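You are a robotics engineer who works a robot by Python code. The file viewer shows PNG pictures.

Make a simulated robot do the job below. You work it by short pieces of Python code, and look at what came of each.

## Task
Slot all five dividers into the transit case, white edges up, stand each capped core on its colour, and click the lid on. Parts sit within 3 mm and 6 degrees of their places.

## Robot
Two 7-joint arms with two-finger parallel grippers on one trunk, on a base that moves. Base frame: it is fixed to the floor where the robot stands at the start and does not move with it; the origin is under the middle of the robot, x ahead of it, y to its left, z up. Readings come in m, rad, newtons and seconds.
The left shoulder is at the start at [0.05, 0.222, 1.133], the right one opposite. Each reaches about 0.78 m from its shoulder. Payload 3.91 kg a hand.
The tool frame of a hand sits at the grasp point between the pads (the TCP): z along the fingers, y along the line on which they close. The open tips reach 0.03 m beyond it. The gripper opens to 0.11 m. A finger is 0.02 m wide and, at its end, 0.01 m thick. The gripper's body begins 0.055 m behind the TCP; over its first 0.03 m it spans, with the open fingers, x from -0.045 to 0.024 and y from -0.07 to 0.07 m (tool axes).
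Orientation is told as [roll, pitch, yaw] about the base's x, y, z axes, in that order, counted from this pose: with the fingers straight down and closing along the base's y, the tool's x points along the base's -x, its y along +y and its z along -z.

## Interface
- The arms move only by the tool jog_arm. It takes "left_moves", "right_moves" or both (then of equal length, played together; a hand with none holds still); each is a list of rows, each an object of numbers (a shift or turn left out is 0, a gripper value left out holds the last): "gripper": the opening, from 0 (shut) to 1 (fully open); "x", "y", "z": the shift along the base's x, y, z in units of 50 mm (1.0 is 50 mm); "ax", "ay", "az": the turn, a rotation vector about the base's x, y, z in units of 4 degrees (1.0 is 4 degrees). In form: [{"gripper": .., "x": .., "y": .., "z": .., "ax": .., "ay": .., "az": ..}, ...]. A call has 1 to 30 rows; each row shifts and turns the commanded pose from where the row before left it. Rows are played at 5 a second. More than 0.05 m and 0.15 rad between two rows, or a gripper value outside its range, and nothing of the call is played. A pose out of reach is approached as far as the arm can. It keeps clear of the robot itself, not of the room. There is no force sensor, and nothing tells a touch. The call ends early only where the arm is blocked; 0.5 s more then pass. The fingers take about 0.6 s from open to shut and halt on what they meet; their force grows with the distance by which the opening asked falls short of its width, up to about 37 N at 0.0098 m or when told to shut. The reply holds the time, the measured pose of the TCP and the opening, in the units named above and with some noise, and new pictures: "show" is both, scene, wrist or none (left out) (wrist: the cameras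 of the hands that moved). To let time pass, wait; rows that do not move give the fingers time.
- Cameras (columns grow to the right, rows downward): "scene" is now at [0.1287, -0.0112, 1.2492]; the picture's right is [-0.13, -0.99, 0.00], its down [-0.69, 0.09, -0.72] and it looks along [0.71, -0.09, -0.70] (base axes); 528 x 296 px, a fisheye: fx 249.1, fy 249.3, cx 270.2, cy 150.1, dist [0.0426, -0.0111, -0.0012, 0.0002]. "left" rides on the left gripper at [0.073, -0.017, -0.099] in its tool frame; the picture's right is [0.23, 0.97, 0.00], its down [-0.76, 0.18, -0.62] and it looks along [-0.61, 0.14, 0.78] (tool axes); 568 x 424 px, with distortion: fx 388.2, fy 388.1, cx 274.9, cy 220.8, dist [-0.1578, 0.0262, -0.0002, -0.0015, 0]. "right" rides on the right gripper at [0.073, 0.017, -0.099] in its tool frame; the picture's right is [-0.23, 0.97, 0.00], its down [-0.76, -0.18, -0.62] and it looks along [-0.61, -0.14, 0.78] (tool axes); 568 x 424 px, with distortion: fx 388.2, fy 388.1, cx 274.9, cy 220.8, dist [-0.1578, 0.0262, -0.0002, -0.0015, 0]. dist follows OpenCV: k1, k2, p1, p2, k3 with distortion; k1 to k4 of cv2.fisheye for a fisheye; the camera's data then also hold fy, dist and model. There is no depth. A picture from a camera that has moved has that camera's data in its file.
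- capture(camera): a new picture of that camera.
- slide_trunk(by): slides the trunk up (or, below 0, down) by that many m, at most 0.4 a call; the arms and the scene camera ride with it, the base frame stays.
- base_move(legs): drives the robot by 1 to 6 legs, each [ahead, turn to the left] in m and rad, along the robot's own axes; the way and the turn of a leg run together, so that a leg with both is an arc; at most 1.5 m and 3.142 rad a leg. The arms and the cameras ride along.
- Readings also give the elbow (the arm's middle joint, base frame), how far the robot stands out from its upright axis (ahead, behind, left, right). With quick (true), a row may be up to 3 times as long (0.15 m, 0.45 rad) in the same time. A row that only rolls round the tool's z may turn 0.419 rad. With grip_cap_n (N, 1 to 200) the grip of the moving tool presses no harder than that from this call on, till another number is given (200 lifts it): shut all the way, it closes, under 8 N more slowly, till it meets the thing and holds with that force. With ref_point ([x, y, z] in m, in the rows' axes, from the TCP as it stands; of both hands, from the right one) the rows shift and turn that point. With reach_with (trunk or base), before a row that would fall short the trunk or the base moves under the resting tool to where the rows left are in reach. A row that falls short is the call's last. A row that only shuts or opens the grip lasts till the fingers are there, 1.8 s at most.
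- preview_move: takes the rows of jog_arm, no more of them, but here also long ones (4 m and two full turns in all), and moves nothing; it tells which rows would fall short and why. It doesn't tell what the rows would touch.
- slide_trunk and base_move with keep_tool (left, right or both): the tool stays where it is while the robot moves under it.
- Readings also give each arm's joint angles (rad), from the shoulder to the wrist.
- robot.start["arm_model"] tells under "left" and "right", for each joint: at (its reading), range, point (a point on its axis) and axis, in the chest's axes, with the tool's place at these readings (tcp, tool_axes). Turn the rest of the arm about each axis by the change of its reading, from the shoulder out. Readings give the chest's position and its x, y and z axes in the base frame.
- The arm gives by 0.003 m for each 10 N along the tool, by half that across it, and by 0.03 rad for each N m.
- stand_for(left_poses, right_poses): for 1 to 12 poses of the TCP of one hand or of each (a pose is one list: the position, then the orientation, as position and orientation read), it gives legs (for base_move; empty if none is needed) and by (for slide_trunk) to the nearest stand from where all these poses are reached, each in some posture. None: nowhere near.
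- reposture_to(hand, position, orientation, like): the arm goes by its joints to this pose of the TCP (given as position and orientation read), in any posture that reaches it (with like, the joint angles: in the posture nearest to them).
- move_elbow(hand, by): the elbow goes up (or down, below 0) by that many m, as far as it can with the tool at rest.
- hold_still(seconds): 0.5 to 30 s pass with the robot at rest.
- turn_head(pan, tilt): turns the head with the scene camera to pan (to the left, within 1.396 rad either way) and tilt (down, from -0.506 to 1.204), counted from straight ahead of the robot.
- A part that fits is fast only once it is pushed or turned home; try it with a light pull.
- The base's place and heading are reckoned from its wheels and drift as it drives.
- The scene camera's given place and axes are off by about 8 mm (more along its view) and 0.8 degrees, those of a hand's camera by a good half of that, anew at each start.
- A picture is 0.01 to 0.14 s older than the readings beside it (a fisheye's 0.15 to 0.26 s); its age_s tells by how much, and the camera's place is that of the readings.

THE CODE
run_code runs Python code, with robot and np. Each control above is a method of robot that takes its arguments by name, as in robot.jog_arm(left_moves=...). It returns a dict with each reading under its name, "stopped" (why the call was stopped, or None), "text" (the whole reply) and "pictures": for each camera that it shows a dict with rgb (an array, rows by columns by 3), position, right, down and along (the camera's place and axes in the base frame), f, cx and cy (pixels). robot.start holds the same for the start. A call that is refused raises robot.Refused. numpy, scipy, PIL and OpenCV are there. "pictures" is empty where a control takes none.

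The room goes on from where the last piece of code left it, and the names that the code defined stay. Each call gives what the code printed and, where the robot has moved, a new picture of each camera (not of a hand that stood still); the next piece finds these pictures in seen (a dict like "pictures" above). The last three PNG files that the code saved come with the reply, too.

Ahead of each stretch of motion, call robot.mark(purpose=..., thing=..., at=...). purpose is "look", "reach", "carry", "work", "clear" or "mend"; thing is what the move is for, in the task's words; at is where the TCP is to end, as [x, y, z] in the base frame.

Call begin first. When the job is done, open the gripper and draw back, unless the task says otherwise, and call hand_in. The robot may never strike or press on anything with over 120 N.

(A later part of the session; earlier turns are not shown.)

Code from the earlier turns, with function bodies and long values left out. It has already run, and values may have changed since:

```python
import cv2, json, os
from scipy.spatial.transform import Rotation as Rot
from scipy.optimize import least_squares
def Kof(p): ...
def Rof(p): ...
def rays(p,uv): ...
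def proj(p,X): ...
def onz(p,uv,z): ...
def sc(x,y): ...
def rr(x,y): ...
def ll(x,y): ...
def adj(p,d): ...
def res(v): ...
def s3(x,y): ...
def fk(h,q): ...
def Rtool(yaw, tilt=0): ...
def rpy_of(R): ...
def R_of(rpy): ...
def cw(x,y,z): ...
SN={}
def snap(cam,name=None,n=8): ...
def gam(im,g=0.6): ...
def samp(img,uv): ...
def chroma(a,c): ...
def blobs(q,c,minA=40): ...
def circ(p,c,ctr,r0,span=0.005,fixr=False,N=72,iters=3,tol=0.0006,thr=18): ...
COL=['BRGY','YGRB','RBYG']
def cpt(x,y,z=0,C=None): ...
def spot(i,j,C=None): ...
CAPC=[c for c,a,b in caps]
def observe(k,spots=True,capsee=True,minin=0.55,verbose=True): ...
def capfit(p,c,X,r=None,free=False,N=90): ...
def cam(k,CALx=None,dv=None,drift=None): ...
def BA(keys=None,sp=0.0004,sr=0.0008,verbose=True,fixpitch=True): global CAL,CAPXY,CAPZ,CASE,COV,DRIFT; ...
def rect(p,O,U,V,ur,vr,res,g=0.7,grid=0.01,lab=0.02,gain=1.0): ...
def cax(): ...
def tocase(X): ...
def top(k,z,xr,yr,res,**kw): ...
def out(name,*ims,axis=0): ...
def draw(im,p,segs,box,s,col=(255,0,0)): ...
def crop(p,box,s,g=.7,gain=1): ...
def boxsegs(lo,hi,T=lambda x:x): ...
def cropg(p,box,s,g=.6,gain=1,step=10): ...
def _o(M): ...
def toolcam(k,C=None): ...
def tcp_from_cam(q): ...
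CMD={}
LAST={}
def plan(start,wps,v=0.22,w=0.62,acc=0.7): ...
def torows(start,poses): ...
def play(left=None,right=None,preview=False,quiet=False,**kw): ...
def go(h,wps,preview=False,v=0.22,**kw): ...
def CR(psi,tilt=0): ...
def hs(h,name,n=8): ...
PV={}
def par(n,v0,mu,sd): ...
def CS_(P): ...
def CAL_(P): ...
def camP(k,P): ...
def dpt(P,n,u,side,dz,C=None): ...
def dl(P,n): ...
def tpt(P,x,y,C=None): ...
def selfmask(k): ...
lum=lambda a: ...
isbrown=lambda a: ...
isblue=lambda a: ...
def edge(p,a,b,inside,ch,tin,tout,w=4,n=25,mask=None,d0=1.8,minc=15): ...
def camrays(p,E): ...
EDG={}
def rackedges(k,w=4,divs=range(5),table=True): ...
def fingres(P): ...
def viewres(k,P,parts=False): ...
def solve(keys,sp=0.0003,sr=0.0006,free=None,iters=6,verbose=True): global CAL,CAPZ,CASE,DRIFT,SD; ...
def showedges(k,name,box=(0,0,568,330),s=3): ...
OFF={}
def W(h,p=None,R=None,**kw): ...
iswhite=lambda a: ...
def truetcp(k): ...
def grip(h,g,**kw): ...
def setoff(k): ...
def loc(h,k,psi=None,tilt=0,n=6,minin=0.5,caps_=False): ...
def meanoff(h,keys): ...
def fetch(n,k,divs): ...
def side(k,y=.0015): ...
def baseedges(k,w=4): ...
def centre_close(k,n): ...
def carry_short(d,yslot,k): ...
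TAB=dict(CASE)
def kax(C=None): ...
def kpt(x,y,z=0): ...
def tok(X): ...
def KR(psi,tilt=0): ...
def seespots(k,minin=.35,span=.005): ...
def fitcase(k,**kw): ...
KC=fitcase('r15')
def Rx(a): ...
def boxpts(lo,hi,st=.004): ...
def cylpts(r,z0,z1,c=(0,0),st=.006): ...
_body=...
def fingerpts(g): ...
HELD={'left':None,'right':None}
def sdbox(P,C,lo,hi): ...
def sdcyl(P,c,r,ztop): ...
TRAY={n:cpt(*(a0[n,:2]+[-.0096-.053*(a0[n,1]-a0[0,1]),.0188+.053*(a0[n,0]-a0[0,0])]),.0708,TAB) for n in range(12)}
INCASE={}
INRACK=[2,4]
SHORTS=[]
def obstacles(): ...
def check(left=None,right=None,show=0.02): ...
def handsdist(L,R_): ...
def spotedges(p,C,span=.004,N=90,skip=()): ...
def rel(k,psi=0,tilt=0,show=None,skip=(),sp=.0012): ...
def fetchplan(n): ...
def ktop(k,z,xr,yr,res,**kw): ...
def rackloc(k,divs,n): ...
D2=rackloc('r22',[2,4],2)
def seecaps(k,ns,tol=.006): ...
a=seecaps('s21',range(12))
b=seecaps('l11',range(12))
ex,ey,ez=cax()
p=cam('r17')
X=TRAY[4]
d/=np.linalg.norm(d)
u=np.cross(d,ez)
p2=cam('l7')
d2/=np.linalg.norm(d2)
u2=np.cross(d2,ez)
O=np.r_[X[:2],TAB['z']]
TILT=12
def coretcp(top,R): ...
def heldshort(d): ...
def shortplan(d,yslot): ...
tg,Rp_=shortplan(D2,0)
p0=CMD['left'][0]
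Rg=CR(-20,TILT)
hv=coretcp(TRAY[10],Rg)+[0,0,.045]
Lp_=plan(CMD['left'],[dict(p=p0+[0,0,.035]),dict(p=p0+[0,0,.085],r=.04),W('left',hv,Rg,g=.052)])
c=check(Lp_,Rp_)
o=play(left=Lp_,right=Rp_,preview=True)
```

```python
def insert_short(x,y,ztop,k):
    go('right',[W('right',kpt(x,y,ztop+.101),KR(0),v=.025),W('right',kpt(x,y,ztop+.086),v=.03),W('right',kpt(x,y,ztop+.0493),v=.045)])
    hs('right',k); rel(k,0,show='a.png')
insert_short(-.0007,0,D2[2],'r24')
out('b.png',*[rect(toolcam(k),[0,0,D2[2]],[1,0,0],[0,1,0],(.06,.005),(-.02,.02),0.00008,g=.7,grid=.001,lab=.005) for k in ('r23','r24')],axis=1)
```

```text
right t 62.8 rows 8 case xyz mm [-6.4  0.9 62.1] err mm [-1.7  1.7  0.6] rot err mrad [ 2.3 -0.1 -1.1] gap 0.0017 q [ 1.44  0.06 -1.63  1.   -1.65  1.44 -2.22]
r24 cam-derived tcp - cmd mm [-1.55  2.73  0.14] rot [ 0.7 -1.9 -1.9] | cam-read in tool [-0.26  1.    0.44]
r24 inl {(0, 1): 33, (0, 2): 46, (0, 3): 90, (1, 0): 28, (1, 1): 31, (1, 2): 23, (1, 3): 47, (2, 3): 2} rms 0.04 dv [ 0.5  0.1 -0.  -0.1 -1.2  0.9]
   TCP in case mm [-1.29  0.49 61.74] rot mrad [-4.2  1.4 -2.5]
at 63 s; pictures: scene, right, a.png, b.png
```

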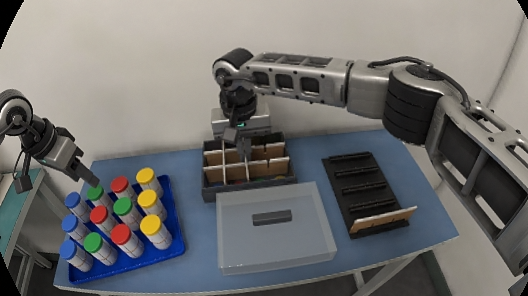

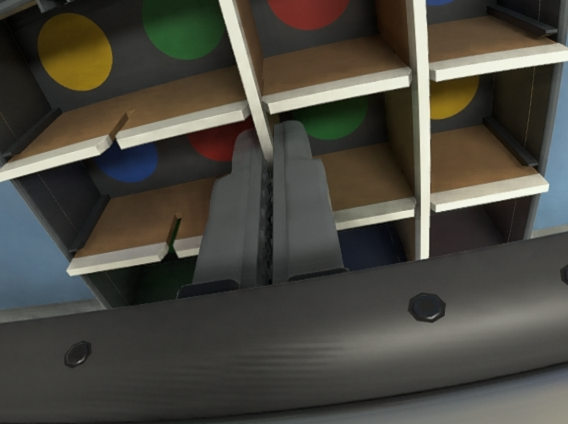

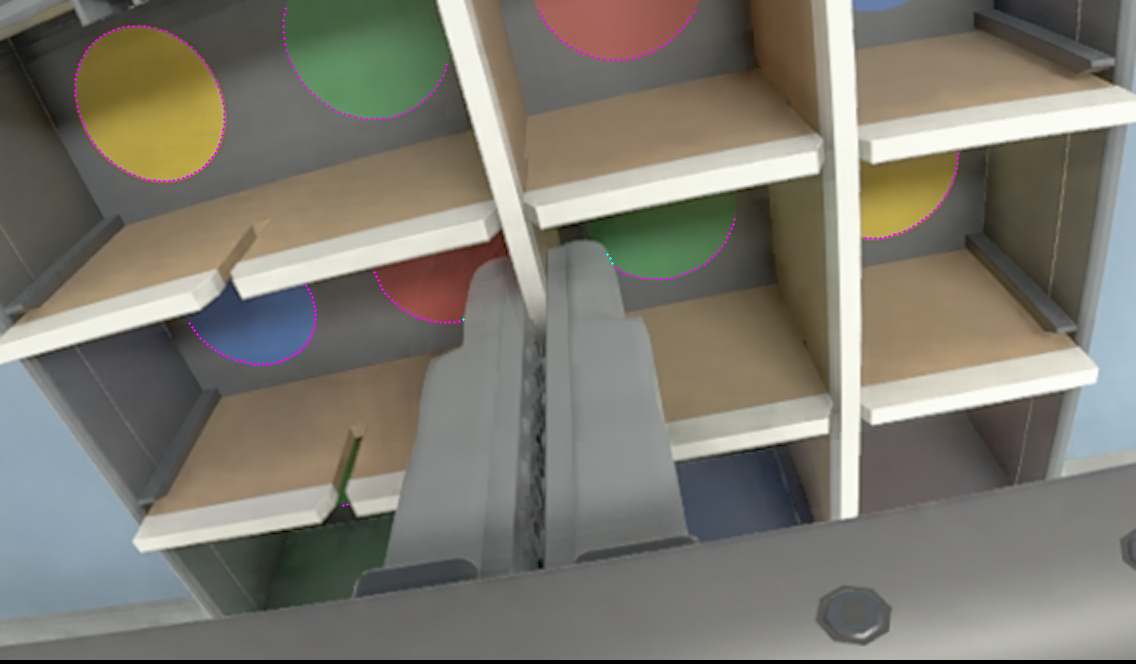

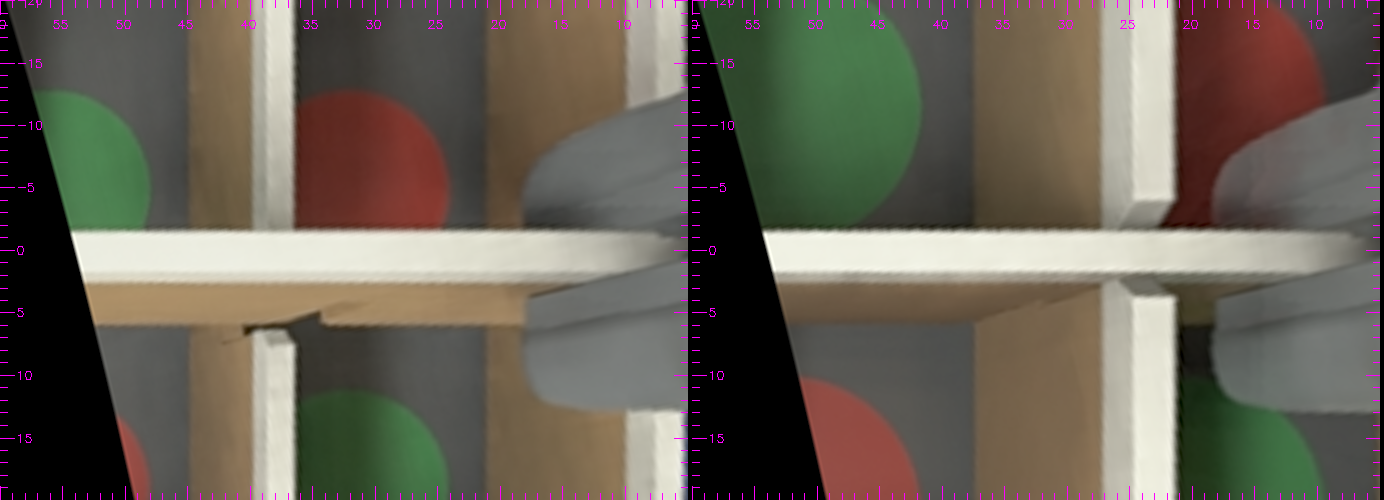

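```python
SHORTS.append(0.); HELD['right']=None
robot.mark(purpose='clear',thing='short divider',at=list(CMD['right'][0]+[0,0,.05]))
grip('right',.018,quiet=True)
OFF['right']=(np.array([-0.8,2.5,-0.9])*1e-3,np.eye(3))
p0=CMD['right'][0]; tg=cpt(PV['d',4,'x'],PV['d',4,'y'],PV['dz']+.010)
Rp_=plan(CMD['right'],[dict(p=p0+[0,0,.03]),dict(p=p0+[0,0,.062],r=.025),W('right',tg+[0,0,.062],CR(-90),r=.025),W('right',tg+[0,0,.022]),W('right',tg,g=.014,v=.1)])
c=check(None,Rp_); o=play(right=Rp_,preview=True)
if min(c.values())>.004 and 'every row is in reach' in o['text']:
    robot.mark(purpose='reach',thing='short divider',at=list(tg))
    play(right=Rp_); hs('right','r25'); snap('scene','s25'); D4=rackloc('r25',[4],4)
```

```text
rows 18 {'right-fing-longs': (11.6, 1.25), 'right-fing-shorts': (7.2, 0.0), 'right-fing-rack': (5.5, 18.0), 'hands': (230.9, 1.0)}
18 rows every row is in reach
right t 67.9 rows 18 case xyz mm [-205.3 -254.4   62.8] err mm [-2.8 -0.5  1.3] rot err mrad [-0.2 -6.1 -2. ] gap 0.0136 q [ 1.4   1.2  -1.68  2.22 -1.8   1.39 -0.54]
r25 cam-derived tcp - cmd mm [-1.7   1.84  0.31] rot [ 2.8 -6.3 -1.5] | cam-read in tool [2.14 1.38 0.97]
divider top centre in tool [ 1.6   0.02 11.17] end [71.6  -0.02 11.27] [('sil', 4), ('wb', 4), 'ry']
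at 68 s; pictures: scene, right
```

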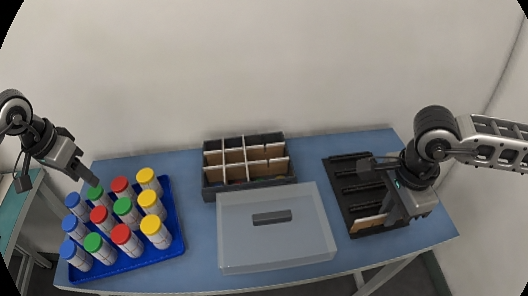

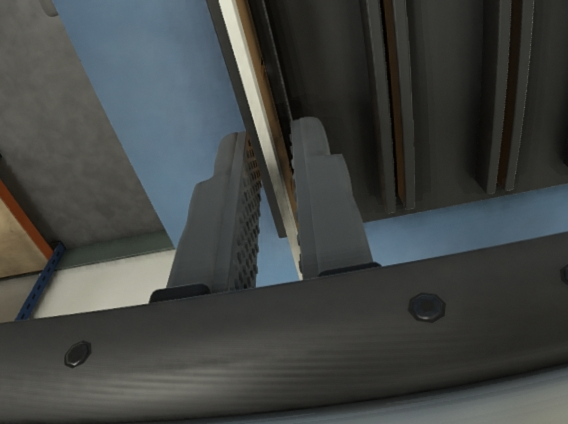

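```python
grip('right',0,quiet=True); print(LAST['right_finger_gap'])
INRACK.remove(4); HELD['right']=heldshort(D4)
OFF['right']=(np.array([-0.8,2.7,-1.0])*1e-3,Rot.from_rotvec([.002,-.002,-.001]).as_matrix())
tg,Rp_=shortplan(D4-[.0004,0,0],-.048); print(tok(tg)*1e3)
c=check(None,Rp_); o=play(right=Rp_,preview=True)
if min(c.values())>.004 and 'every row is in reach' in o['text']:
    robot.mark(purpose='carry',thing='short divider',at=list(kpt(0,-.048,.061)))
    play(right=Rp_)
    hs('right','r26'); rel('r26',0,show='a.png')
    out('b.png',rect(toolcam('r26'),[0,0,D4[2]+.05],[1,0,0],[0,1,0],(.05,.005),(.006,-.010),0.00005,g=.7,grid=.001,lab=.005))
```

```text
0.0018
[[  0.9045 -48.     117.6685]]
rows 18 {'right-held-table': (3.7, 0.0), 'right-held-casewall': (15.5, 18.0), 'right-held-longs': (6.5, 18.0), 'hands': (277.7, 18.0)}
18 rows every row is in reach
at 69 s; pictures: scene, right
```

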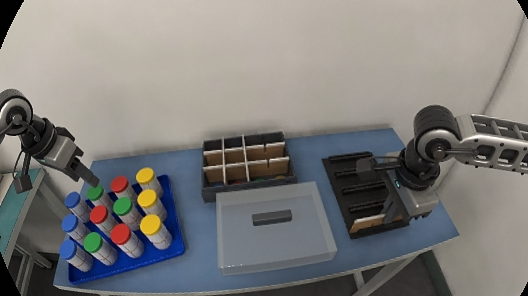

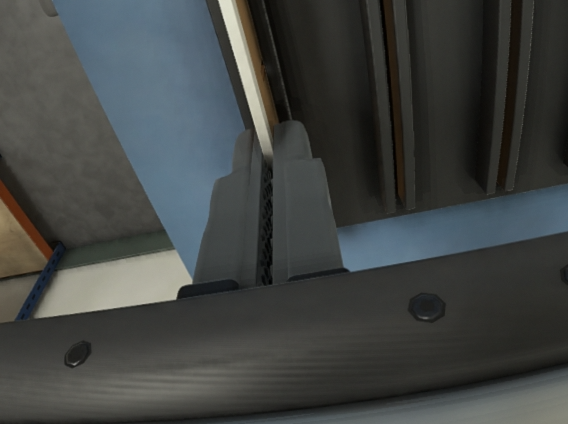

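```python
robot.mark(purpose='carry',thing='short divider',at=list(kpt(0,-.048,.061)))
play(right=Rp_)
hs('right','r26'); rel('r26',0,show='a.png')
out('b.png',rect(toolcam('r26'),[0,0,D4[2]+.05],[1,0,0],[0,1,0],(.05,.005),(.006,-.010),0.00005,g=.7,grid=.001,lab=.005))
```

```text
right t 72.5 rows 18 case xyz mm [ -2.  -48.3 119.1] err mm [0.5 0.7 0.4] rot err mrad [ 2.8 -0.9  2.7] gap 0.0018 q [ 1.52  0.22 -1.57  1.16 -1.61  1.54 -2.24]
r26 cam-derived tcp - cmd mm [-0.51  1.09 -0.72] rot [ 1.4 -0.2  0.7] | cam-read in tool [0.9  0.5  1.13]
r26 inl {(0, 3): 25, (1, 0): 25, (1, 1): 31, (1, 2): 61, (1, 3): 26, (2, 0): 11, (2, 1): 26, (2, 2): 29} rms 0.05 dv [ 0.3  0.   0.3  0.  -0.4  0.5]
   TCP in case mm [  1.19 -49.46 117.74] rot mrad [-0.3  1.9  1. ]
at 73 s; pictures: scene, right, a.png, b.png
```

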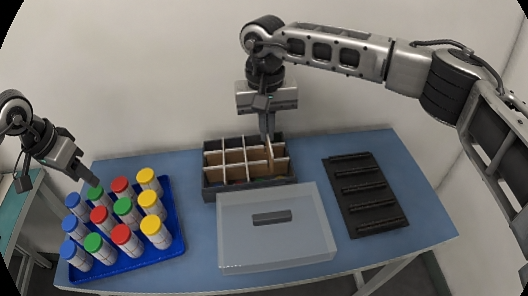

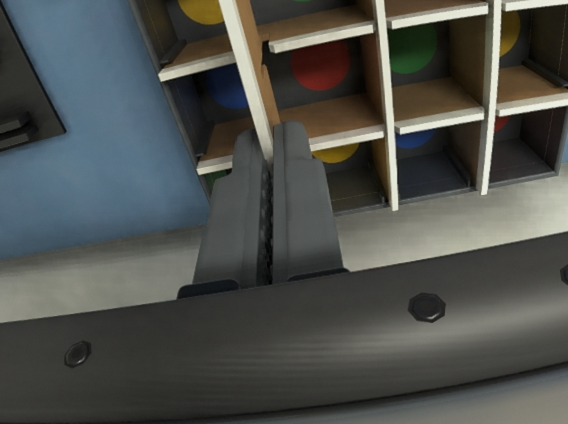

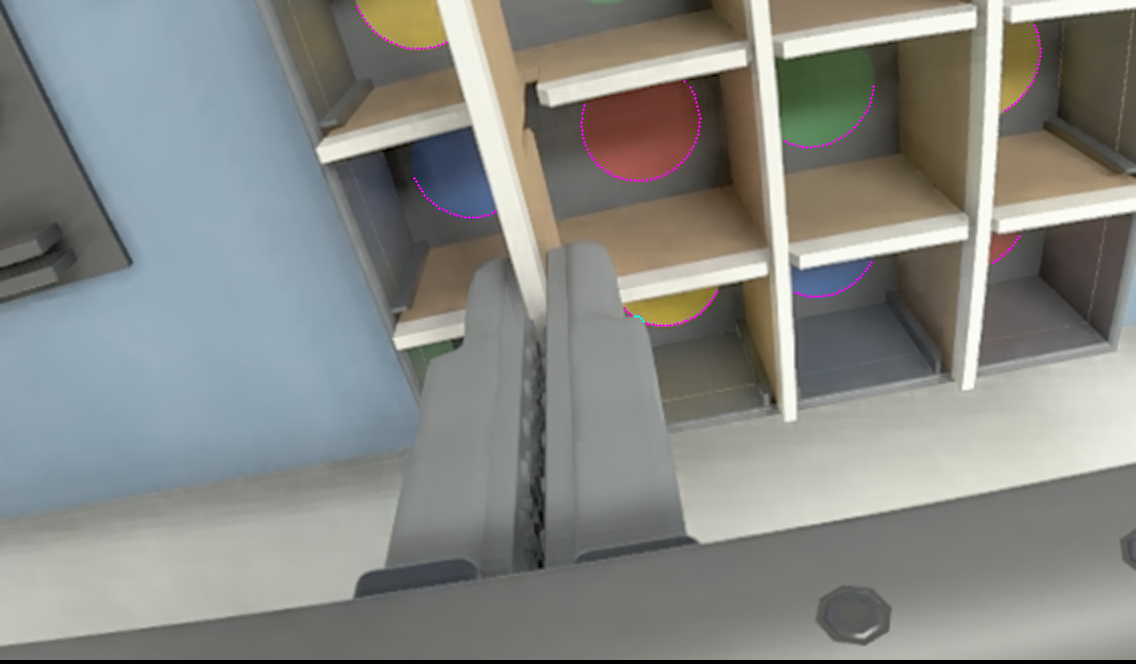

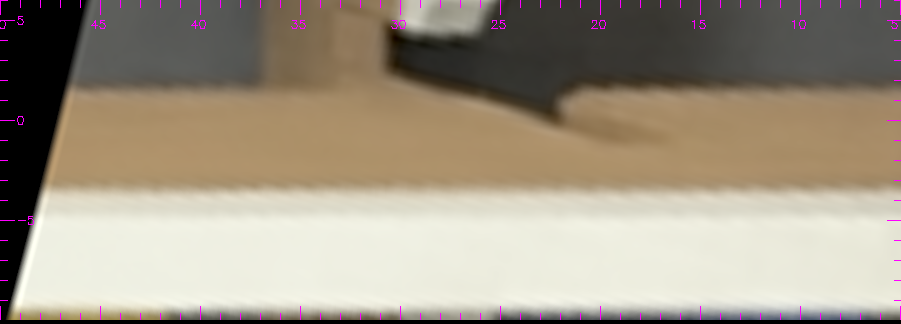

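```python
insert_short(.0012,-.0480,D4[2],'r27')
out('b.png',*[rect(toolcam(k),[0,0,D4[2]],[1,0,0],[0,1,0],(.06,.005),(-.02,.02),0.00008,g=.7,grid=.001,lab=.005) for k in ('r26','r27')],axis=1)
```

```text
right t 74.4 rows 8 case xyz mm [ -2.4 -46.1  63.4] err mm [-0.   1.4  2. ] rot err mrad [-1.7  0.4  0.8] gap 0.0018 q [ 1.43  0.2  -1.61  1.11 -1.66  1.45 -2.26]
r27 cam-derived tcp - cmd mm [-0.32  1.38  1.95] rot [-1.4  0.6 -0.3] | cam-read in tool [0.27 0.03 0.04]
r27 inl {(0, 2): 27, (0, 3): 44, (1, 1): 26, (1, 2): 42, (1, 3): 26} rms 0.04 dv [ 0.6 -1.1  1.6  0.1 -0.1  0.4]
   TCP in case mm [  1.49 -47.36  61.43] rot mrad [-2.5  1.3 -0.7]
at 74 s; pictures: scene, right, a.png, b.png
```

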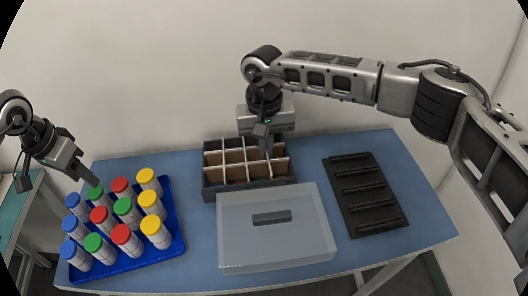

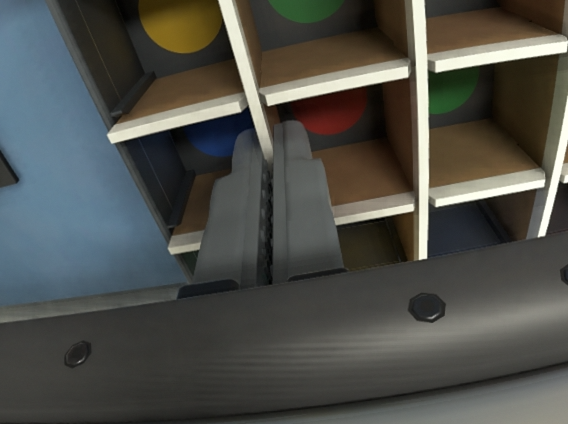

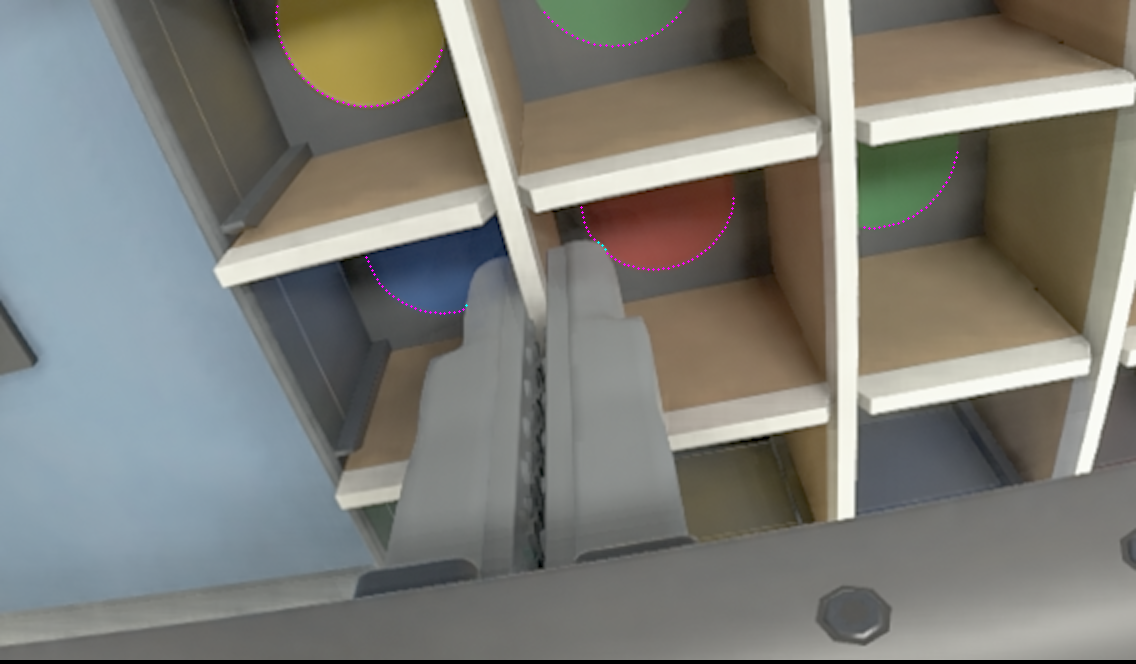

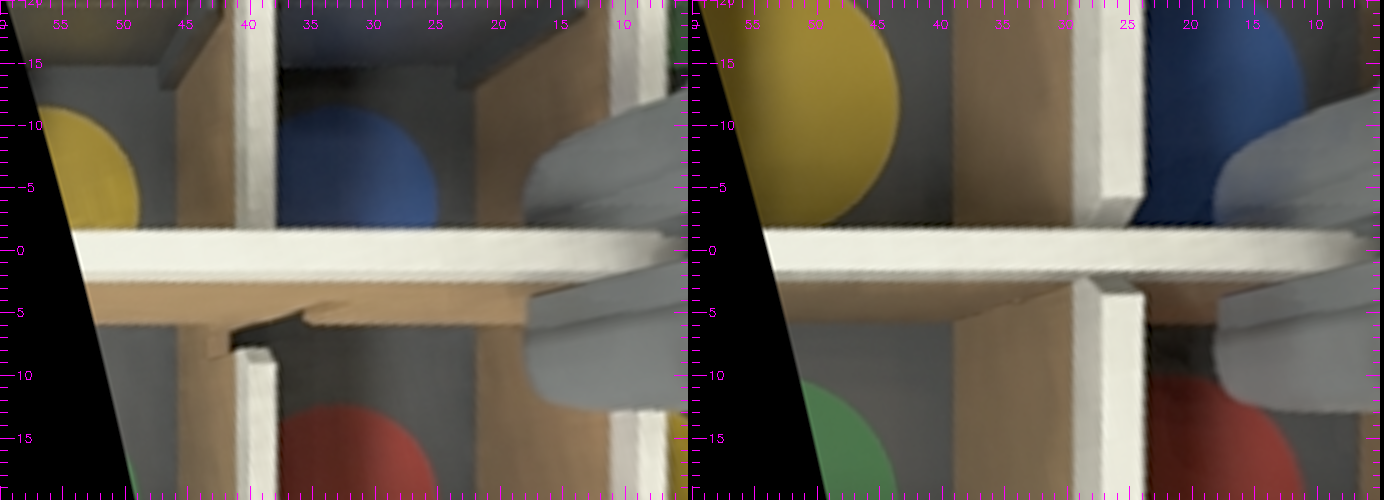

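```python
SHORTS.append(-.048); HELD['right']=None
def cell(i,j,z=0): return kpt((i-1)*.048,(1.5-j)*.048,z)
for psi in (-45,-42,-39):
  for tilt in (8,12):
    R=KR(psi,tilt); t=coretcp(cell(1,1,.07),R); F=t+fingerpts(.046)@R.T
    dn=min(sdcyl(F,cell(i,j),.02,cell(i,j,.07)[2]).min() for i in range(3) for j in range(4) if (i,j)!=(1,1))
    t2=coretcp(cell(2,1,.07),R); B=t2+_body['left']@R.T
    print(psi,tilt,'finger-neighbour',round(dn*1e3,1),'tip z',round(tok(F)[:,2].min()*1e3,1),'wall',round((.103-tocase(B)[:,0].max())*1e3,1))
def ik(h,p,R,q0,chest=None):
    cp=np.array(LAST['chest position']); cR=np.array(LAST['chest axes']).T; pc=cR.T@(p-cp); Rc_=cR.T@R
    def fn(q):
        t,Q,pts=fk(h,q); return np.r_[(t-pc)*100,Rot.from_matrix(Q@Rc_.T).as_rotvec()*30,(q[2]-q0[2])*.3,(q-q0)*.01]
    f=least_squares(fn,q0); return f.x,np.abs(f.fun[:6]).max()
q0=np.array([1.6,.2,-1.8,1.2,-1.45,1.35,-2.8])
for i,j in ((2,3),(2,0),(0,0),(0,3),(1,1)):
    for z in (.07,.15):
        R=KR(-43,12); q,e=ik('left',coretcp(cell(i,j,z),R),R,q0); print(i,j,z,np.round(q,2),round(e,3))
for n in (3,7,11,0,8):
    R=CR(-20,12); q,e=ik('left',coretcp(TRAY[n],R),R,np.array([1.76,1.26,-1.84,1.89,-1.61,1.27,-2.84])); print('tray',n,np.round(q,2),round(e,3))
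cc_=seecaps('l15',range(12))
```

```text
-45 8 finger-neighbour 2.8 tip z 55.7 wall 9.6
-45 12 finger-neighbour 2.3 tip z 55.1 wall 13.6
-42 8 finger-neighbour 1.1 tip z 55.7 wall 11.4
-42 12 finger-neighbour 0.6 tip z 55.1 wall 15.5
-39 8 finger-neighbour -0.6 tip z 55.7 wall 13.2
-39 12 finger-neighbour -1.1 tip z 55.1 wall 17.6
2 3 0.07 [ 1.53 -0.16 -1.8   0.68 -1.45  1.19 -3.02] 0.0
2 3 0.15 [ 1.7  -0.14 -1.8   0.72 -1.33  1.3  -3.02] 0.0
2 0 0.07 [ 1.57  0.33 -1.8   1.17 -1.5   1.15 -3.02] 0.0
2 0 0.15 [ 1.74  0.33 -1.8   1.19 -1.38  1.26 -3.03] 0.0
0 0 0.07 [ 1.59  0.51 -1.8   1.69 -1.68  1.16 -2.66] 0.0
0 0 0.15 [ 1.79  0.52 -1.8   1.71 -1.49  1.24 -2.69] 0.0
0 3 0.07 [ 1.58  0.05 -1.8   1.33 -1.62  1.18 -2.56] 0.0
0 3 0.15 [ 1.78  0.06 -1.8   1.35 -1.42  1.23 -2.58] 0.0
1 1 0.07 [ 1.58  0.29 -1.8   1.36 -1.59  1.16 -2.78] 0.0
1 1 0.15 [ 1.76  0.3  -1.8   1.38 -1.43  1.24 -2.8 ] 0.0
tray 3 [ 1.59  1.73 -1.84  2.31 -1.8   1.19 -2.87] 0.0
tray 7 [ 1.62  1.56 -1.84  2.07 -1.72  1.17 -2.94] 0.0
tray 11 [ 1.63  1.39 -1.84  1.82 -1.63  1.16 -3.04] 0.0
tray 0 [ 1.59  1.   -1.84  2.29 -1.91  1.26 -2.13] 0.0
tray 8 [ 1.62  0.89 -1.84  1.81 -1.72  1.17 -2.52] 0.0
l15 5 G [-124.7  256.3] d [-0.4  0.3] 0.72 0.09
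l15 8 Y [-51.  220.3] d [0.1 1. ] 1.0 0.15
l15 9 R [-67.5 279.8] d [0.5 1.1] 0.56 0.11
l15 10 G [-84.  339.4] d [-1.5  0.6] 0.98 0.14
l15 11 B [-101.   399.3] d [-0.1 -1.2] 0.76 0.15
at 74 s; pictures: none, as the robot has not moved
```

```python
for n in (10,9,11,8,5): TRAY[n]=(TRAY[n]+cc_[n])/2
TRAY[10]=cc_[10]
BACK=.004
def coretcp(top,R): return np.array(top)-[0,0,.004]-R[:,2]*.0215+R[:,0]*BACK
for psi in (-45,-41):
    R=KR(psi,12); t=coretcp(cell(1,1,.07),R); F=t+fingerpts(.046)@R.T
    print(psi,[round(sdcyl(F,cell(i,j),.02,cell(i,j,.07)[2]).min()*1e3,1) for i,j in ((2,0),(2,1),(2,2),(1,2))],tok(F)[:,2].min())
robot.mark(purpose='clear',thing='short divider',at=list(CMD['right'][0]+[0,0,.06]))
grip('right',.018,quiet=True)
p0=CMD['right'][0]; WAITR=cpt(-.16,-.24,.17)
Rp_=plan(CMD['right'],[dict(p=p0+[0,0,.03]),dict(p=p0+[0,0,.08],r=.04),W('right',WAITR,CR(-45),g=.035)])
setoff('l15'); Rg=CR(-20,TILT); tg=coretcp(TRAY[10],Rg)
Lp_=[tuple(CMD['left'])]*3+plan(CMD['left'],[W('left',tg+[0,0,.025],Rg,r=.015),W('left',tg,v=.08)])
c=check(Lp_,Rp_); o=play(left=Lp_,right=Rp_,preview=True)
if min(c.values())>.003 and 'every row is in reach' in o['text']:
    robot.mark(purpose='reach',thing='green core',at=list(tg))
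    play(left=Lp_,right=Rp_)
    hs('left','c0a'); snap('scene','s28'); hs('right','r28')
    out('a.png',crop(SN['c0a'],(0,0,568,330),2,.6))
```

```text
-45 [np.float64(14.2), np.float64(6.3), np.float64(44.5), np.float64(6.3)] 0.0547749817223141
-41 [np.float64(14.2), np.float64(8.6), np.float64(42.8), np.float64(4.0)] 0.0547749817223141
rows 10 {'left-fing-tray': (5.9, 7.0), 'right-fing-longs': (11.0, 0.0), 'right-fing-shorts': (6.9, 0.0), 'hands': (278.7, 1.25)}
10 rows every row is in reach
left t 77.4 rows 10 case xyz mm [-91.6 339.7  88.2] err mm [-0.1 -0.   1. ] rot err mrad [ 4.5 -3.2 -1.1] gap 0.0514 q [ 1.68  1.25 -1.9   1.88 -1.67  1.15 -2.83]
right t 77.4 rows 10 case xyz mm [-162.6 -240.   171.4] err mm [-2.7  1.6  1.4] rot err mrad [ 3.9 -5.8 -4.1] gap 0.0346 q [ 1.61  1.09 -1.51  2.1  -1.51  1.64 -1.36]
c0a cam-derived tcp - cmd mm [ 1.02 -0.61  0.22] rot [ 2.9 -3.4 -2.2] | cam-read in tool [-0.99 -0.34  1.06]
r28 cam-derived tcp - cmd mm [-1.22  1.21  0.1 ] rot [ 3.9 -7.  -3.5] | cam-read in tool [-1.44  0.59  1.33]
at 77 s; pictures: scene, right, left, a.png
```

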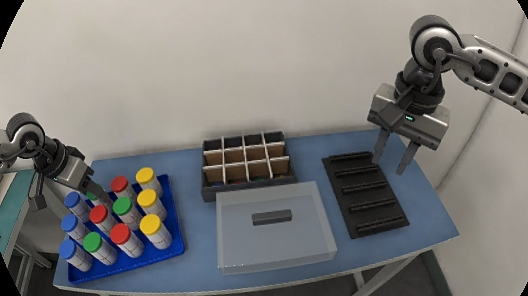

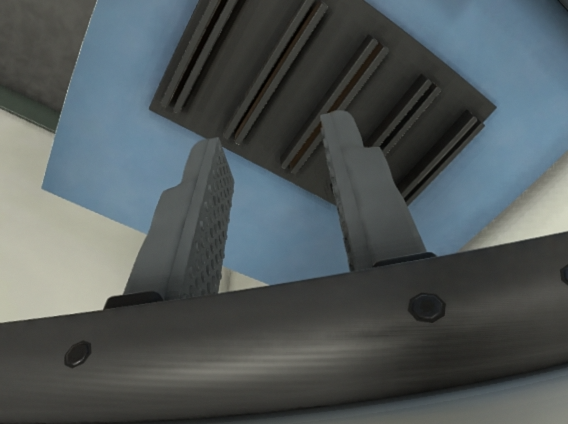

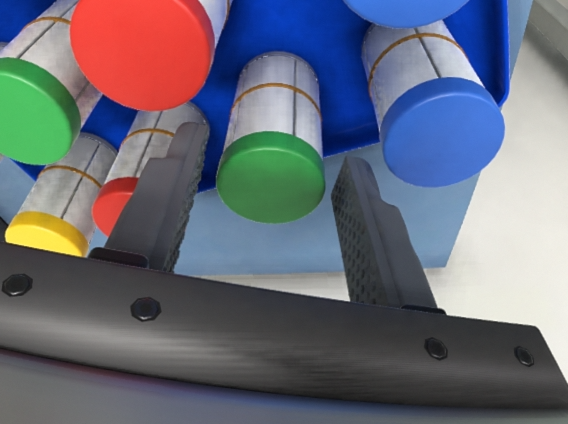

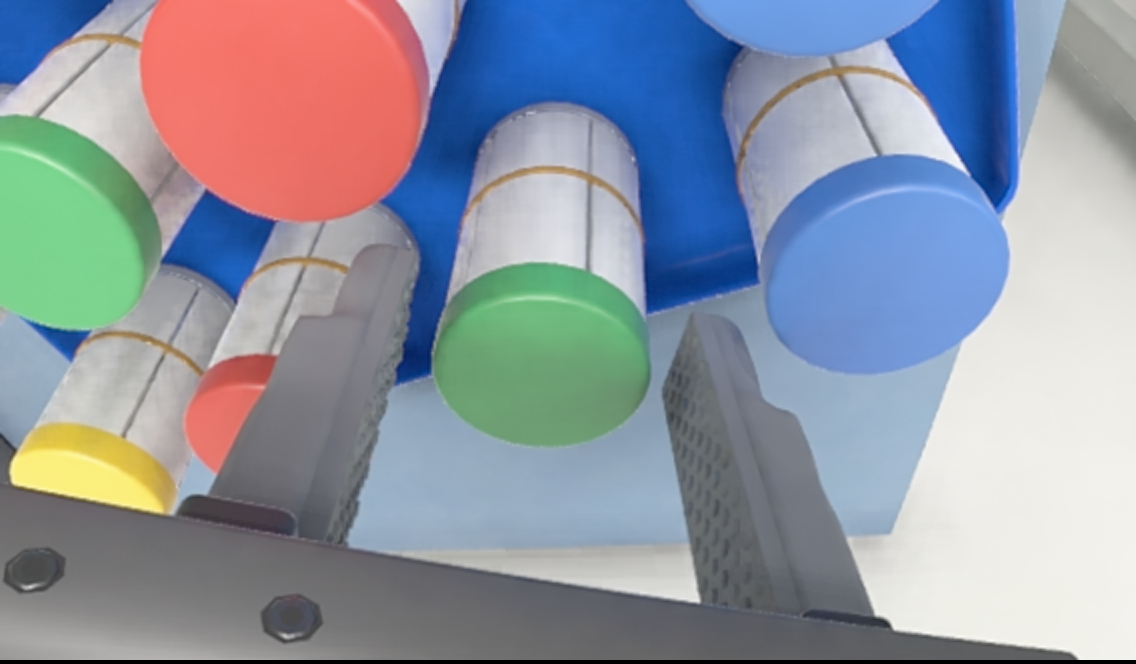

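```python
def capedges(p,c,X,span,N=120,r=.0199,h=.0078):
    H,Wd=p['img'].shape[:2]
    fn_c=(lambda a:np.minimum(a[...,2]-a[...,0],(a[...,1]-45)*2.5)) if c=='B' else (lambda a:chroma(a,c))
    an=np.arange(N)*2*np.pi/N; nv=np.c_[np.cos(an),np.sin(an),0*an]
    near=np.einsum('ij,ij->i',nv,p['position']-(X+r*nv))>0; rs=r+np.linspace(-span,span,41)
    P=X+nv[:,None,:]*rs[None,:,None]; P[near,:,2]-=h
    uv=proj(p,P.reshape(-1,3)).reshape(N,-1,2); a=np.maximum(fn_c(samp(p['img'],uv)),0)
    ok=(uv[...,0].min(1)>1)&(uv[...,0].max(1)<Wd-2)&(uv[...,1].min(1)>1)&(uv[...,1].max(1)<H-2); E=[];nr=[]
    for i in np.where(ok)[0]:
        hi=a[i,2:7].mean(); lo=a[i,-5:].mean()
        if hi-lo<20: continue
        m=(hi+lo)/2; j=np.where((a[i,:-1]>=m)&(a[i,1:]<m))[0]
        if len(j)==0: continue
        j=j[-1]; t=(a[i,j]-m)/(a[i,j]-a[i,j+1]); E.append(uv[i,j]*(1-t)+uv[i,j+1]*t); nr.append(near[i])
    return np.array(E),np.array(nr)
CAPr,CAPh=.0199,.0078
def corefit(k,c,X,zsd=.0007,band=None,freer=False,show=None):
    p=cam(k); X=np.array(X,float); z0=X[2]; r,h=CAPr,CAPh
    for span in (.005,.003,.002):
        E,nr=capedges(p,c,X,span); d=rays(p,E)
        def fn(x,raw=False):
            z=x[2]-nr*x[4]; Q=p['position']+d*((z-p['position'][2])/d[:,2])[:,None]; e=np.linalg.norm(Q[:,:2]-x[:2],axis=1)-x[3]
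            if raw: return e
            s_=.0003 if span<.004 else .001
            return np.r_[np.sign(e)*np.sqrt(np.log1p((e/s_)**2))*s_/.0005,(x[2]-z0)/zsd,(x[3]-CAPr)/(.01 if freer else .00004),(x[4]-CAPh)/(.01 if freer else .0003)]
        f=least_squares(fn,np.r_[X,r,h],x_scale=1e-3); X=f.x[:3]; r,h=f.x[3:]
    e=fn(f.x,True); inl=np.abs(e)<.0004
    # the orange band on the side that faces the camera
    v_=p['position']-X; a0=np.arctan2(v_[1],v_[0]); an=a0+np.linspace(-1.05,1.05,31); zs=np.linspace(-.047,-.031,65)
    P=X+np.stack([.0199*np.cos(an)[:,None]+0*zs,.0199*np.sin(an)[:,None]+0*zs,0*an[:,None]+zs],-1); uv=proj(p,P.reshape(-1,3)).reshape(len(an),-1,2)
    A=samp(p['img'],uv); s_=A[...,0]-A[...,2]; s_=s_-np.median(s_,1)[:,None]; B=[]
    for i in range(len(an)):
        j=s_[i].argmax()
        if s_[i,j]>22 and 5<j<59 and uv[i,:,1].min()>0:
            w=np.maximum(s_[i]-s_[i,j]*.4,0); w[np.abs(np.arange(65)-j)>7]=0; B.append((uv[i]*w[:,None]).sum(0)/w.sum())
    o=dict(top=X,r=r,h=h,n=int(inl.sum()),rms=e[inl].std(),nb=len(B))
    if len(B)>=10:
        db=rays(p,B)
        def fb(x):
            z=X[2]+x[2]; Q=p['position']+db*((z-p['position'][2])/db[:,2])[:,None]
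            return np.r_[(np.linalg.norm(Q[:,:2]-X[:2]-x[:2],axis=1)-.0199)/.0002,(x[2]-(band or -.039))/(1e-5 if band else .01),x[:2]/(.01 if band else 1e-5)]
        g=least_squares(fb,[0,0,band or -.039],x_scale=1e-3,loss='soft_l1'); o['band']=g.x[2]; o['lean']=g.x[:2]/-g.x[2]
    if show:
        im=crop(p,(120,0,440,280),2,.6)
        for a,b in list(zip(E,inl))+[(x,True) for x in B]: cv2.circle(im,tuple(np.round((a-[120,0]+.5)*2-.5).astype(int)),1,(255,0,255) if b else (0,255,255),-1)
        out(show,im)
    return o
t,R=truetcp('c0a')
for n in (10,11,5):
    o=corefit('c0a',CAPC[n],TRAY[n],zsd=1e-5,freer=True); print(n,{a:np.round(np.array(b)*(1 if a in('n','nb') else 1e3),2) for a,b in o.items()})
for n in (10,11,8):
    o=corefit('l15',CAPC[n],TRAY[n],zsd=1e-5,freer=True); print(n,{a:np.round(np.array(b)*(1 if a in('n','nb') else 1e3),2) for a,b in o.items()})
o=corefit('c0a','G',TRAY[10],show='a.png'); print(o, tocase(o['top'])*1e3, R.T@(o['top']-[0,0,.004]-t)*1e3)
```

```text
10 {'top': array([567.97, 228.38, 872.82]), 'r': np.float64(19.73), 'h': np.float64(9.38), 'n': np.int64(120), 'rms': np.float64(0.1), 'nb': np.int64(31), 'band': np.float64(-40.36), 'lean': array([-0.  ,  0.03])}
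11 {'top': array([543.08, 285.98, 872.82]), 'r': np.float64(20.04), 'h': np.float64(9.03), 'n': np.int64(106), 'rms': np.float64(0.13), 'nb': np.int64(31), 'band': np.float64(-39.53), 'lean': array([-0.01,  0.01])}
5 {'top': array([537.62, 140.42, 872.82]), 'r': np.float64(19.97), 'h': np.float64(8.5), 'n': np.int64(72), 'rms': np.float64(0.06), 'nb': np.int64(9)}
10 {'top': array([566.14, 231.37, 872.82]), 'r': np.float64(19.81), 'h': np.float64(8.82), 'n': np.int64(117), 'rms': np.float64(0.11), 'nb': np.int64(30), 'band': np.float64(-39.61), 'lean': array([ 0.  , -0.01])}
11 {'top': array([541.19, 288.44, 872.82]), 'r': np.float64(20.2), 'h': np.float64(7.7), 'n': np.int64(109), 'rms': np.float64(0.15), 'nb': np.int64(7)}
8 {'top': array([614.35, 117.24, 872.82]), 'r': np.float64(19.76), 'h': np.float64(8.52), 'n': np.int64(120), 'rms': np.float64(0.08), 'nb': np.int64(25), 'band': np.float64(-39.35), 'lean': array([0.01, 0.01])}
{'top': array([0.5672, 0.2284, 0.8732]), 'r': np.float64(0.01990196224211434), 'h': np.float64(0.008322347284706358), 'n': 115, 'rms': np.float64(0.0001235274005727517), 'nb': 31, 'band': np.float64(-0.03934344727541688), 'lean': array([0., 0.])} [[-83.0992 336.2643  71.1867]] [-3.5784  0.078  21.3879]
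at 77 s; pictures: a.png
```

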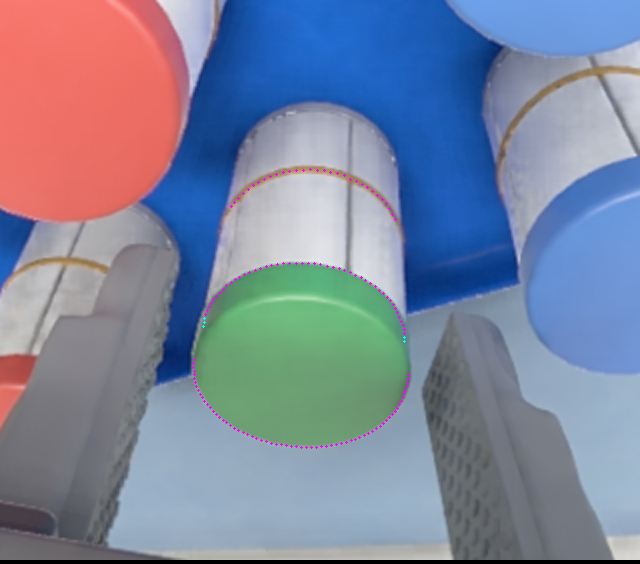

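```python
CAPr,CAPh=.0198,.009
from collections import Counter
def occluded(p,X,cyls,m=.002):
    X=np.array(X).reshape(-1,3); o=np.zeros(len(X),bool); C=p['position']
    for c in cyls:
        for z in np.linspace(c[2]-.07,c[2],15):
            s_=(z-C[2])/(X[:,2]-C[2]); Q=C+(X-C)*s_[:,None]
            o|=(s_<1.0)&(np.linalg.norm(Q[:,:2]-c[:2],axis=1)<.02+m)
    return o
def whiteedges(k,w,cyls):
    p=cam(k); M=selfmask(k); A=kax(); pc=tok(p['position'])[0]; L=[]
    notw=lambda a:~iswhite(a)
    for ax,pos,spans in [(0,s*.024,[(-.091,-.054),(-.042,-.006),(.006,.042),(.054,.091)]) for s in(-1,1)]+[(1,y,[(-.067,-.028),(-.02,.02),(.028,.067)]) for y in(-.048,0,.048)]:
        sd=1 if pc[ax]<pos else -1
        for a,b in spans:
            f=lambda u:kpt(*([pos+sd*.0015,u] if ax==0 else [u,pos+sd*.0015]),.0502)
            E=edge(p,f(a),f(b),-sd*A[ax],lum,iswhite,notw,w=w,n=10,mask=M,minc=25)
            if len(E)==0: continue
            X=onz(p,E,KC['z']+.0502); ok=~occluded(p,X,cyls)
            L+=[(e,ax,pos+sd*.0015) for e in E[ok]]
    return L
def rel2(k,psi,tilt,cyls,show=None,sp=.0012):
    q=SN[k]; q['dv']=np.zeros(6); skip=[a for a in INCASE]
    for span,w in ((.006,8),(.003,4),(.002,3)):
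        p=cam(k); E,ID=spotedges(p,KC,span,skip=skip)
        if len(E):
            ok=~occluded(p,onz(p,E,KC['z']),cyls); E=E[ok]; ID=[a for a,b in zip(ID,ok) if b]
        L=whiteedges(k,w,cyls)
        r_=camrays(p,E) if len(E) else np.zeros((0,3)); Cn=np.array([spot(*a,KC) for a in ID]).reshape(-1,3)
        rl=camrays(p,[l[0] for l in L]) if L else np.zeros((0,3)); ax=np.array([l[1] for l in L],int); ps=np.array([l[2] for l in L])
        def fn(dv,raw=False):
            p=cam(k,None,dv); d=r_@Rof(p).T; Q=p['position']+d*((KC['z']-p['position'][2])/d[:,2])[:,None]
            e=np.linalg.norm(Q[:,:2]-Cn[:,:2],axis=1)-.016
            d=rl@Rof(p).T; Q=tok(p['position']+d*((KC['z']+.0502-p['position'][2])/d[:,2])[:,None]); e2=Q[np.arange(len(ax)),ax]-ps
            if raw: return e,e2
            rb=lambda e,s_:np.sign(e)*np.sqrt(np.log1p((e/s_)**2))*s_
            return np.r_[rb(e,.0003 if span<.005 else .001)/.0003,rb(e2,.0006 if span<.005 else .0015)/.001,dv/([sp]*3+[.0012]*3)]
        f=least_squares(fn,q['dv'],x_scale=1e-3); q['dv']=f.x
    e,e2=fn(f.x,True); i1=np.abs(e)<.0003; i2=np.abs(e2)<.0008; t,R=setoff(k)
    print(k,'spots',dict(Counter([a for a,b in zip(ID,i1) if b])),'white x/y',int((i2&(ax==0)).sum()),int((i2&(ax==1)).sum()),'of',len(L),'dv',np.round(f.x*1e3,1),'rot',np.round(kax()@Rot.from_matrix(R@KR(psi,tilt).T).as_rotvec()*1e3,1))
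    if show:
        im=crop(cam(k),(0,0,568,320),2,.6)
        for a,b in list(zip(E,i1))+list(zip([l[0] for l in L],i2)): cv2.circle(im,tuple(np.round((a+.5)*2-.5).astype(int)),1,(255,0,255) if b else (0,255,255),-1)
        out(show,im)
    return t,R
CUR={}
def atcore(n,k):
    t,R=truetcp(k); o=corefit(k,CAPC[n],TRAY[n],zsd=.0008); top=o['top']
    CUR.update(n=n,top=R.T@(top-t),down=R.T@np.array([0,0,-1.]),band=o.get('band',-.04))
    g=R.T@(top-[0,0,.004]-t); print('core',n,CAPC[n],'grip point in tool mm',np.round(g*1e3,1),'edges',o['n'],'band',round(CUR['band']*1e3,1),o['nb']); return g
def take(i,j,psi,k):
    n=CUR['n']; assert COL[i][j]==CAPC[n] and (i,j) not in INCASE
    grip('left',0,grip_cap_n=20,quiet=True); g=LAST['left_finger_gap']; print('gap',g)
    assert .036<g<.042
    CUR['top'][1]=0; TRAY.pop(n); d=CUR['down']; u=np.cross(d,[0,1,0]); u/=np.linalg.norm(u); w=np.cross(d,u)
    C=cylpts(.02,0,.07,st=.004); HELD['left']=(CUR['top']+C@np.array([u,w,d]),.04); CUR.update(i=i,j=j,psi=psi)
    p0=CMD['left'][0]; R=KR(psi,TILT); OFF['left']=(OFFC.copy(),OFFR.copy())
    tg=cell(i,j,.070+.050+.007)-R@CUR['top']
    hi=max(.070+.05+.035,(.070+.07+.022) if INCASE else 0)
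    Lp_=plan(CMD['left'],[dict(p=p0+[0,0,.015],v=.1),dict(p=p0+[0,0,.07]),dict(p=p0+[0,0,.10],r=.025),W('left',tg+[0,0,hi-.127+.008],R,r=.02),W('left',tg,v=.12)])
    c=check(Lp_); o=play(left=Lp_,preview=True)
    assert min(v for a,v in c.items() if a!=('left','held','table'))>.003 and 'every row is in reach' in o['text']
    robot.mark(purpose='carry',thing={'R':'red','G':'green','B':'blue','Y':'yellow'}[CAPC[n]]+' core',at=list(tg-[0,0,.057]))
    play(left=Lp_); hs('left',k); return hover(k)
def hover(k,show='a.png'):
    n,i,j=CUR['n'],CUR['i'],CUR['j']; t,R=truetcp(k)
    t,R=rel2(k,CUR['psi'],TILT,list(INCASE.values())+[t+R@CUR['top']],show=show)
    o=corefit(k,CAPC[n],t+R@CUR['top'],zsd=.0005,band=CUR['band']); top=o['top']+R[:,0]*-.0004
    lean=o.get('lean',np.zeros(2)); CUR['now']=top; CUR['lean']=lean
    print('   in-hand change mm',np.round((R.T@(o['top']-t)-CUR['top'])*1e3,1),'top off cell mm',np.round((tok(top)-tok(cell(i,j)))[0]*1e3,1),'lean (bottom) mm',np.round(kax()[:2,:2]@lean*70,1),o['n'],o['nb'])
    return top
OFFC=np.array([0.3,1.0,-0.6])*1e-3; OFFR=np.eye(3)
atcore(10,'c0a'); take(2,3,-41,'c0b')
```

```text
core 10 G grip point in tool mm [-4.2  0.2 21.9] edges 119 band -40.2 31
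gap 0.0394
rows 15 {'left-fing-tray': (10.2, 0.0), 'left-body-wall': (17.8, 14.0), 'left-held-table': (4.4, 0.0), 'left-held-casewall': (16.2, 15.0), 'left-held-longs': (7.4, 15.0), 'left-held-shorts': (7.4, 15.0), 'left-held-tray': (19.7, 2.75), 'hands': (144.7, 14.0)}
15 rows every row is in reach
left t 82.0 rows 15 case xyz mm [ 38.  -60.9 144.7] err mm [0.  3.9 0.5] rot err mrad [ 1.1 -0.2  2.5] gap 0.0394 q [ 1.63 -0.1  -1.72  0.79 -1.47  1.3  -2.93]
c0b cam-derived tcp - cmd mm [-0.3   2.49 -0.95] rot [ 0.1 -0.2  1.9] | cam-read in tool [-0.16 -1.38  1.51]
c0b spots {(2, 2): 44, (2, 3): 5} white x/y 15 23 of 38 dv [ 0.5 -0.7  0.3 -0.   0.3  0.4] rot [ 0.5 -0.4  1.9]
   in-hand change mm [0.  0.2 0.1] top off cell mm [  0.    2.  125.9] lean (bottom) mm [-0.2  0.1] 114 31
at 82 s; pictures: scene, left, a.png
```

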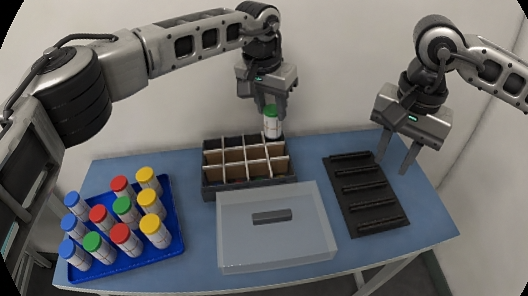

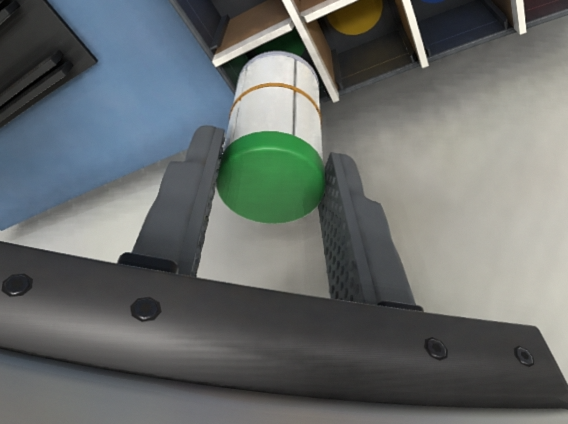

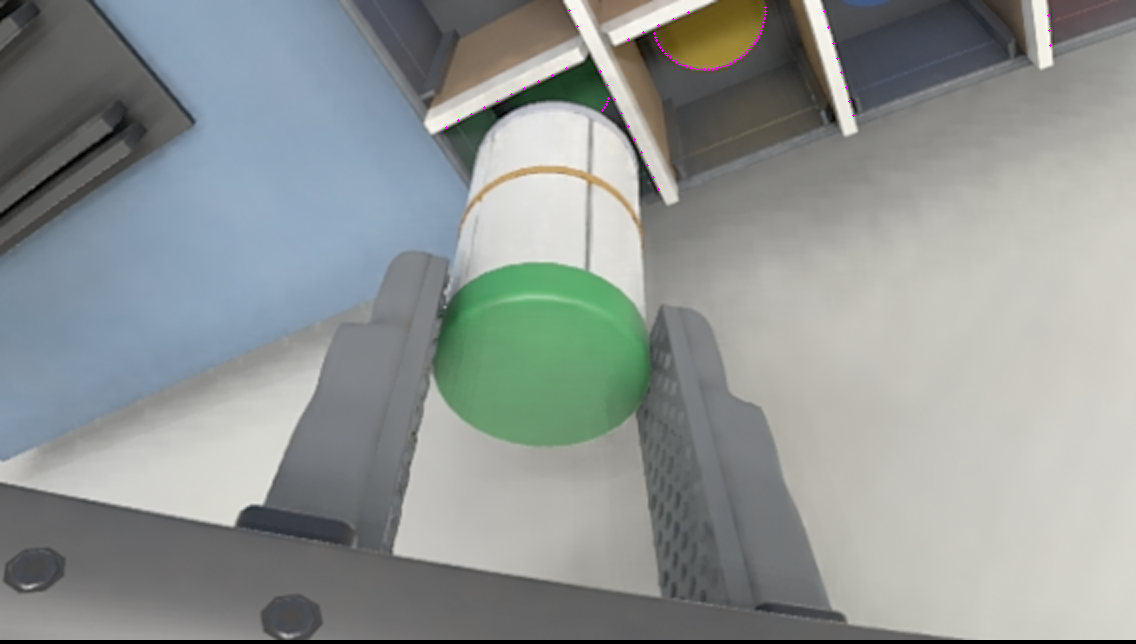

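```python
def lower(k,gain=.85,ztop=.0696):
    i,j=CUR['i'],CUR['j']; d=cell(i,j,ztop)-CUR['now']; d[:2]=(d[:2]-CUR['lean']*.07*.7)*gain; p0=CMD['left'][0]
    assert np.linalg.norm(d[:2])<.005 and -.062<d[2]<-.05
    go('left',[dict(p=p0+[d[0],d[1],-.004],v=.03),dict(p=p0+[d[0],d[1],-.014],v=.05),dict(p=p0+d+[0,0,.008],v=.09),dict(p=p0+d,v=.035)],quiet=True)
    hs('left',k); return hover(k)
lower('c0c')
```

```text
c0c cam-derived tcp - cmd mm [-1.47  0.74 -0.21] rot [ 0.7 -0.4  3.9] | cam-read in tool [-0.6   0.65  1.1 ]
c0c spots {(1, 3): 39, (2, 1): 29, (2, 2): 33} white x/y 29 23 of 52 dv [ 0.7 -0.8  0.1  0.4 -0.3  0.6] rot [ 1.1 -0.3  3.3]
   in-hand change mm [0.1 0.2 0. ] top off cell mm [-1.4 -1.  70.4] lean (bottom) mm [0. 0.] 118 5
at 84 s; pictures: scene, left, a.png
```

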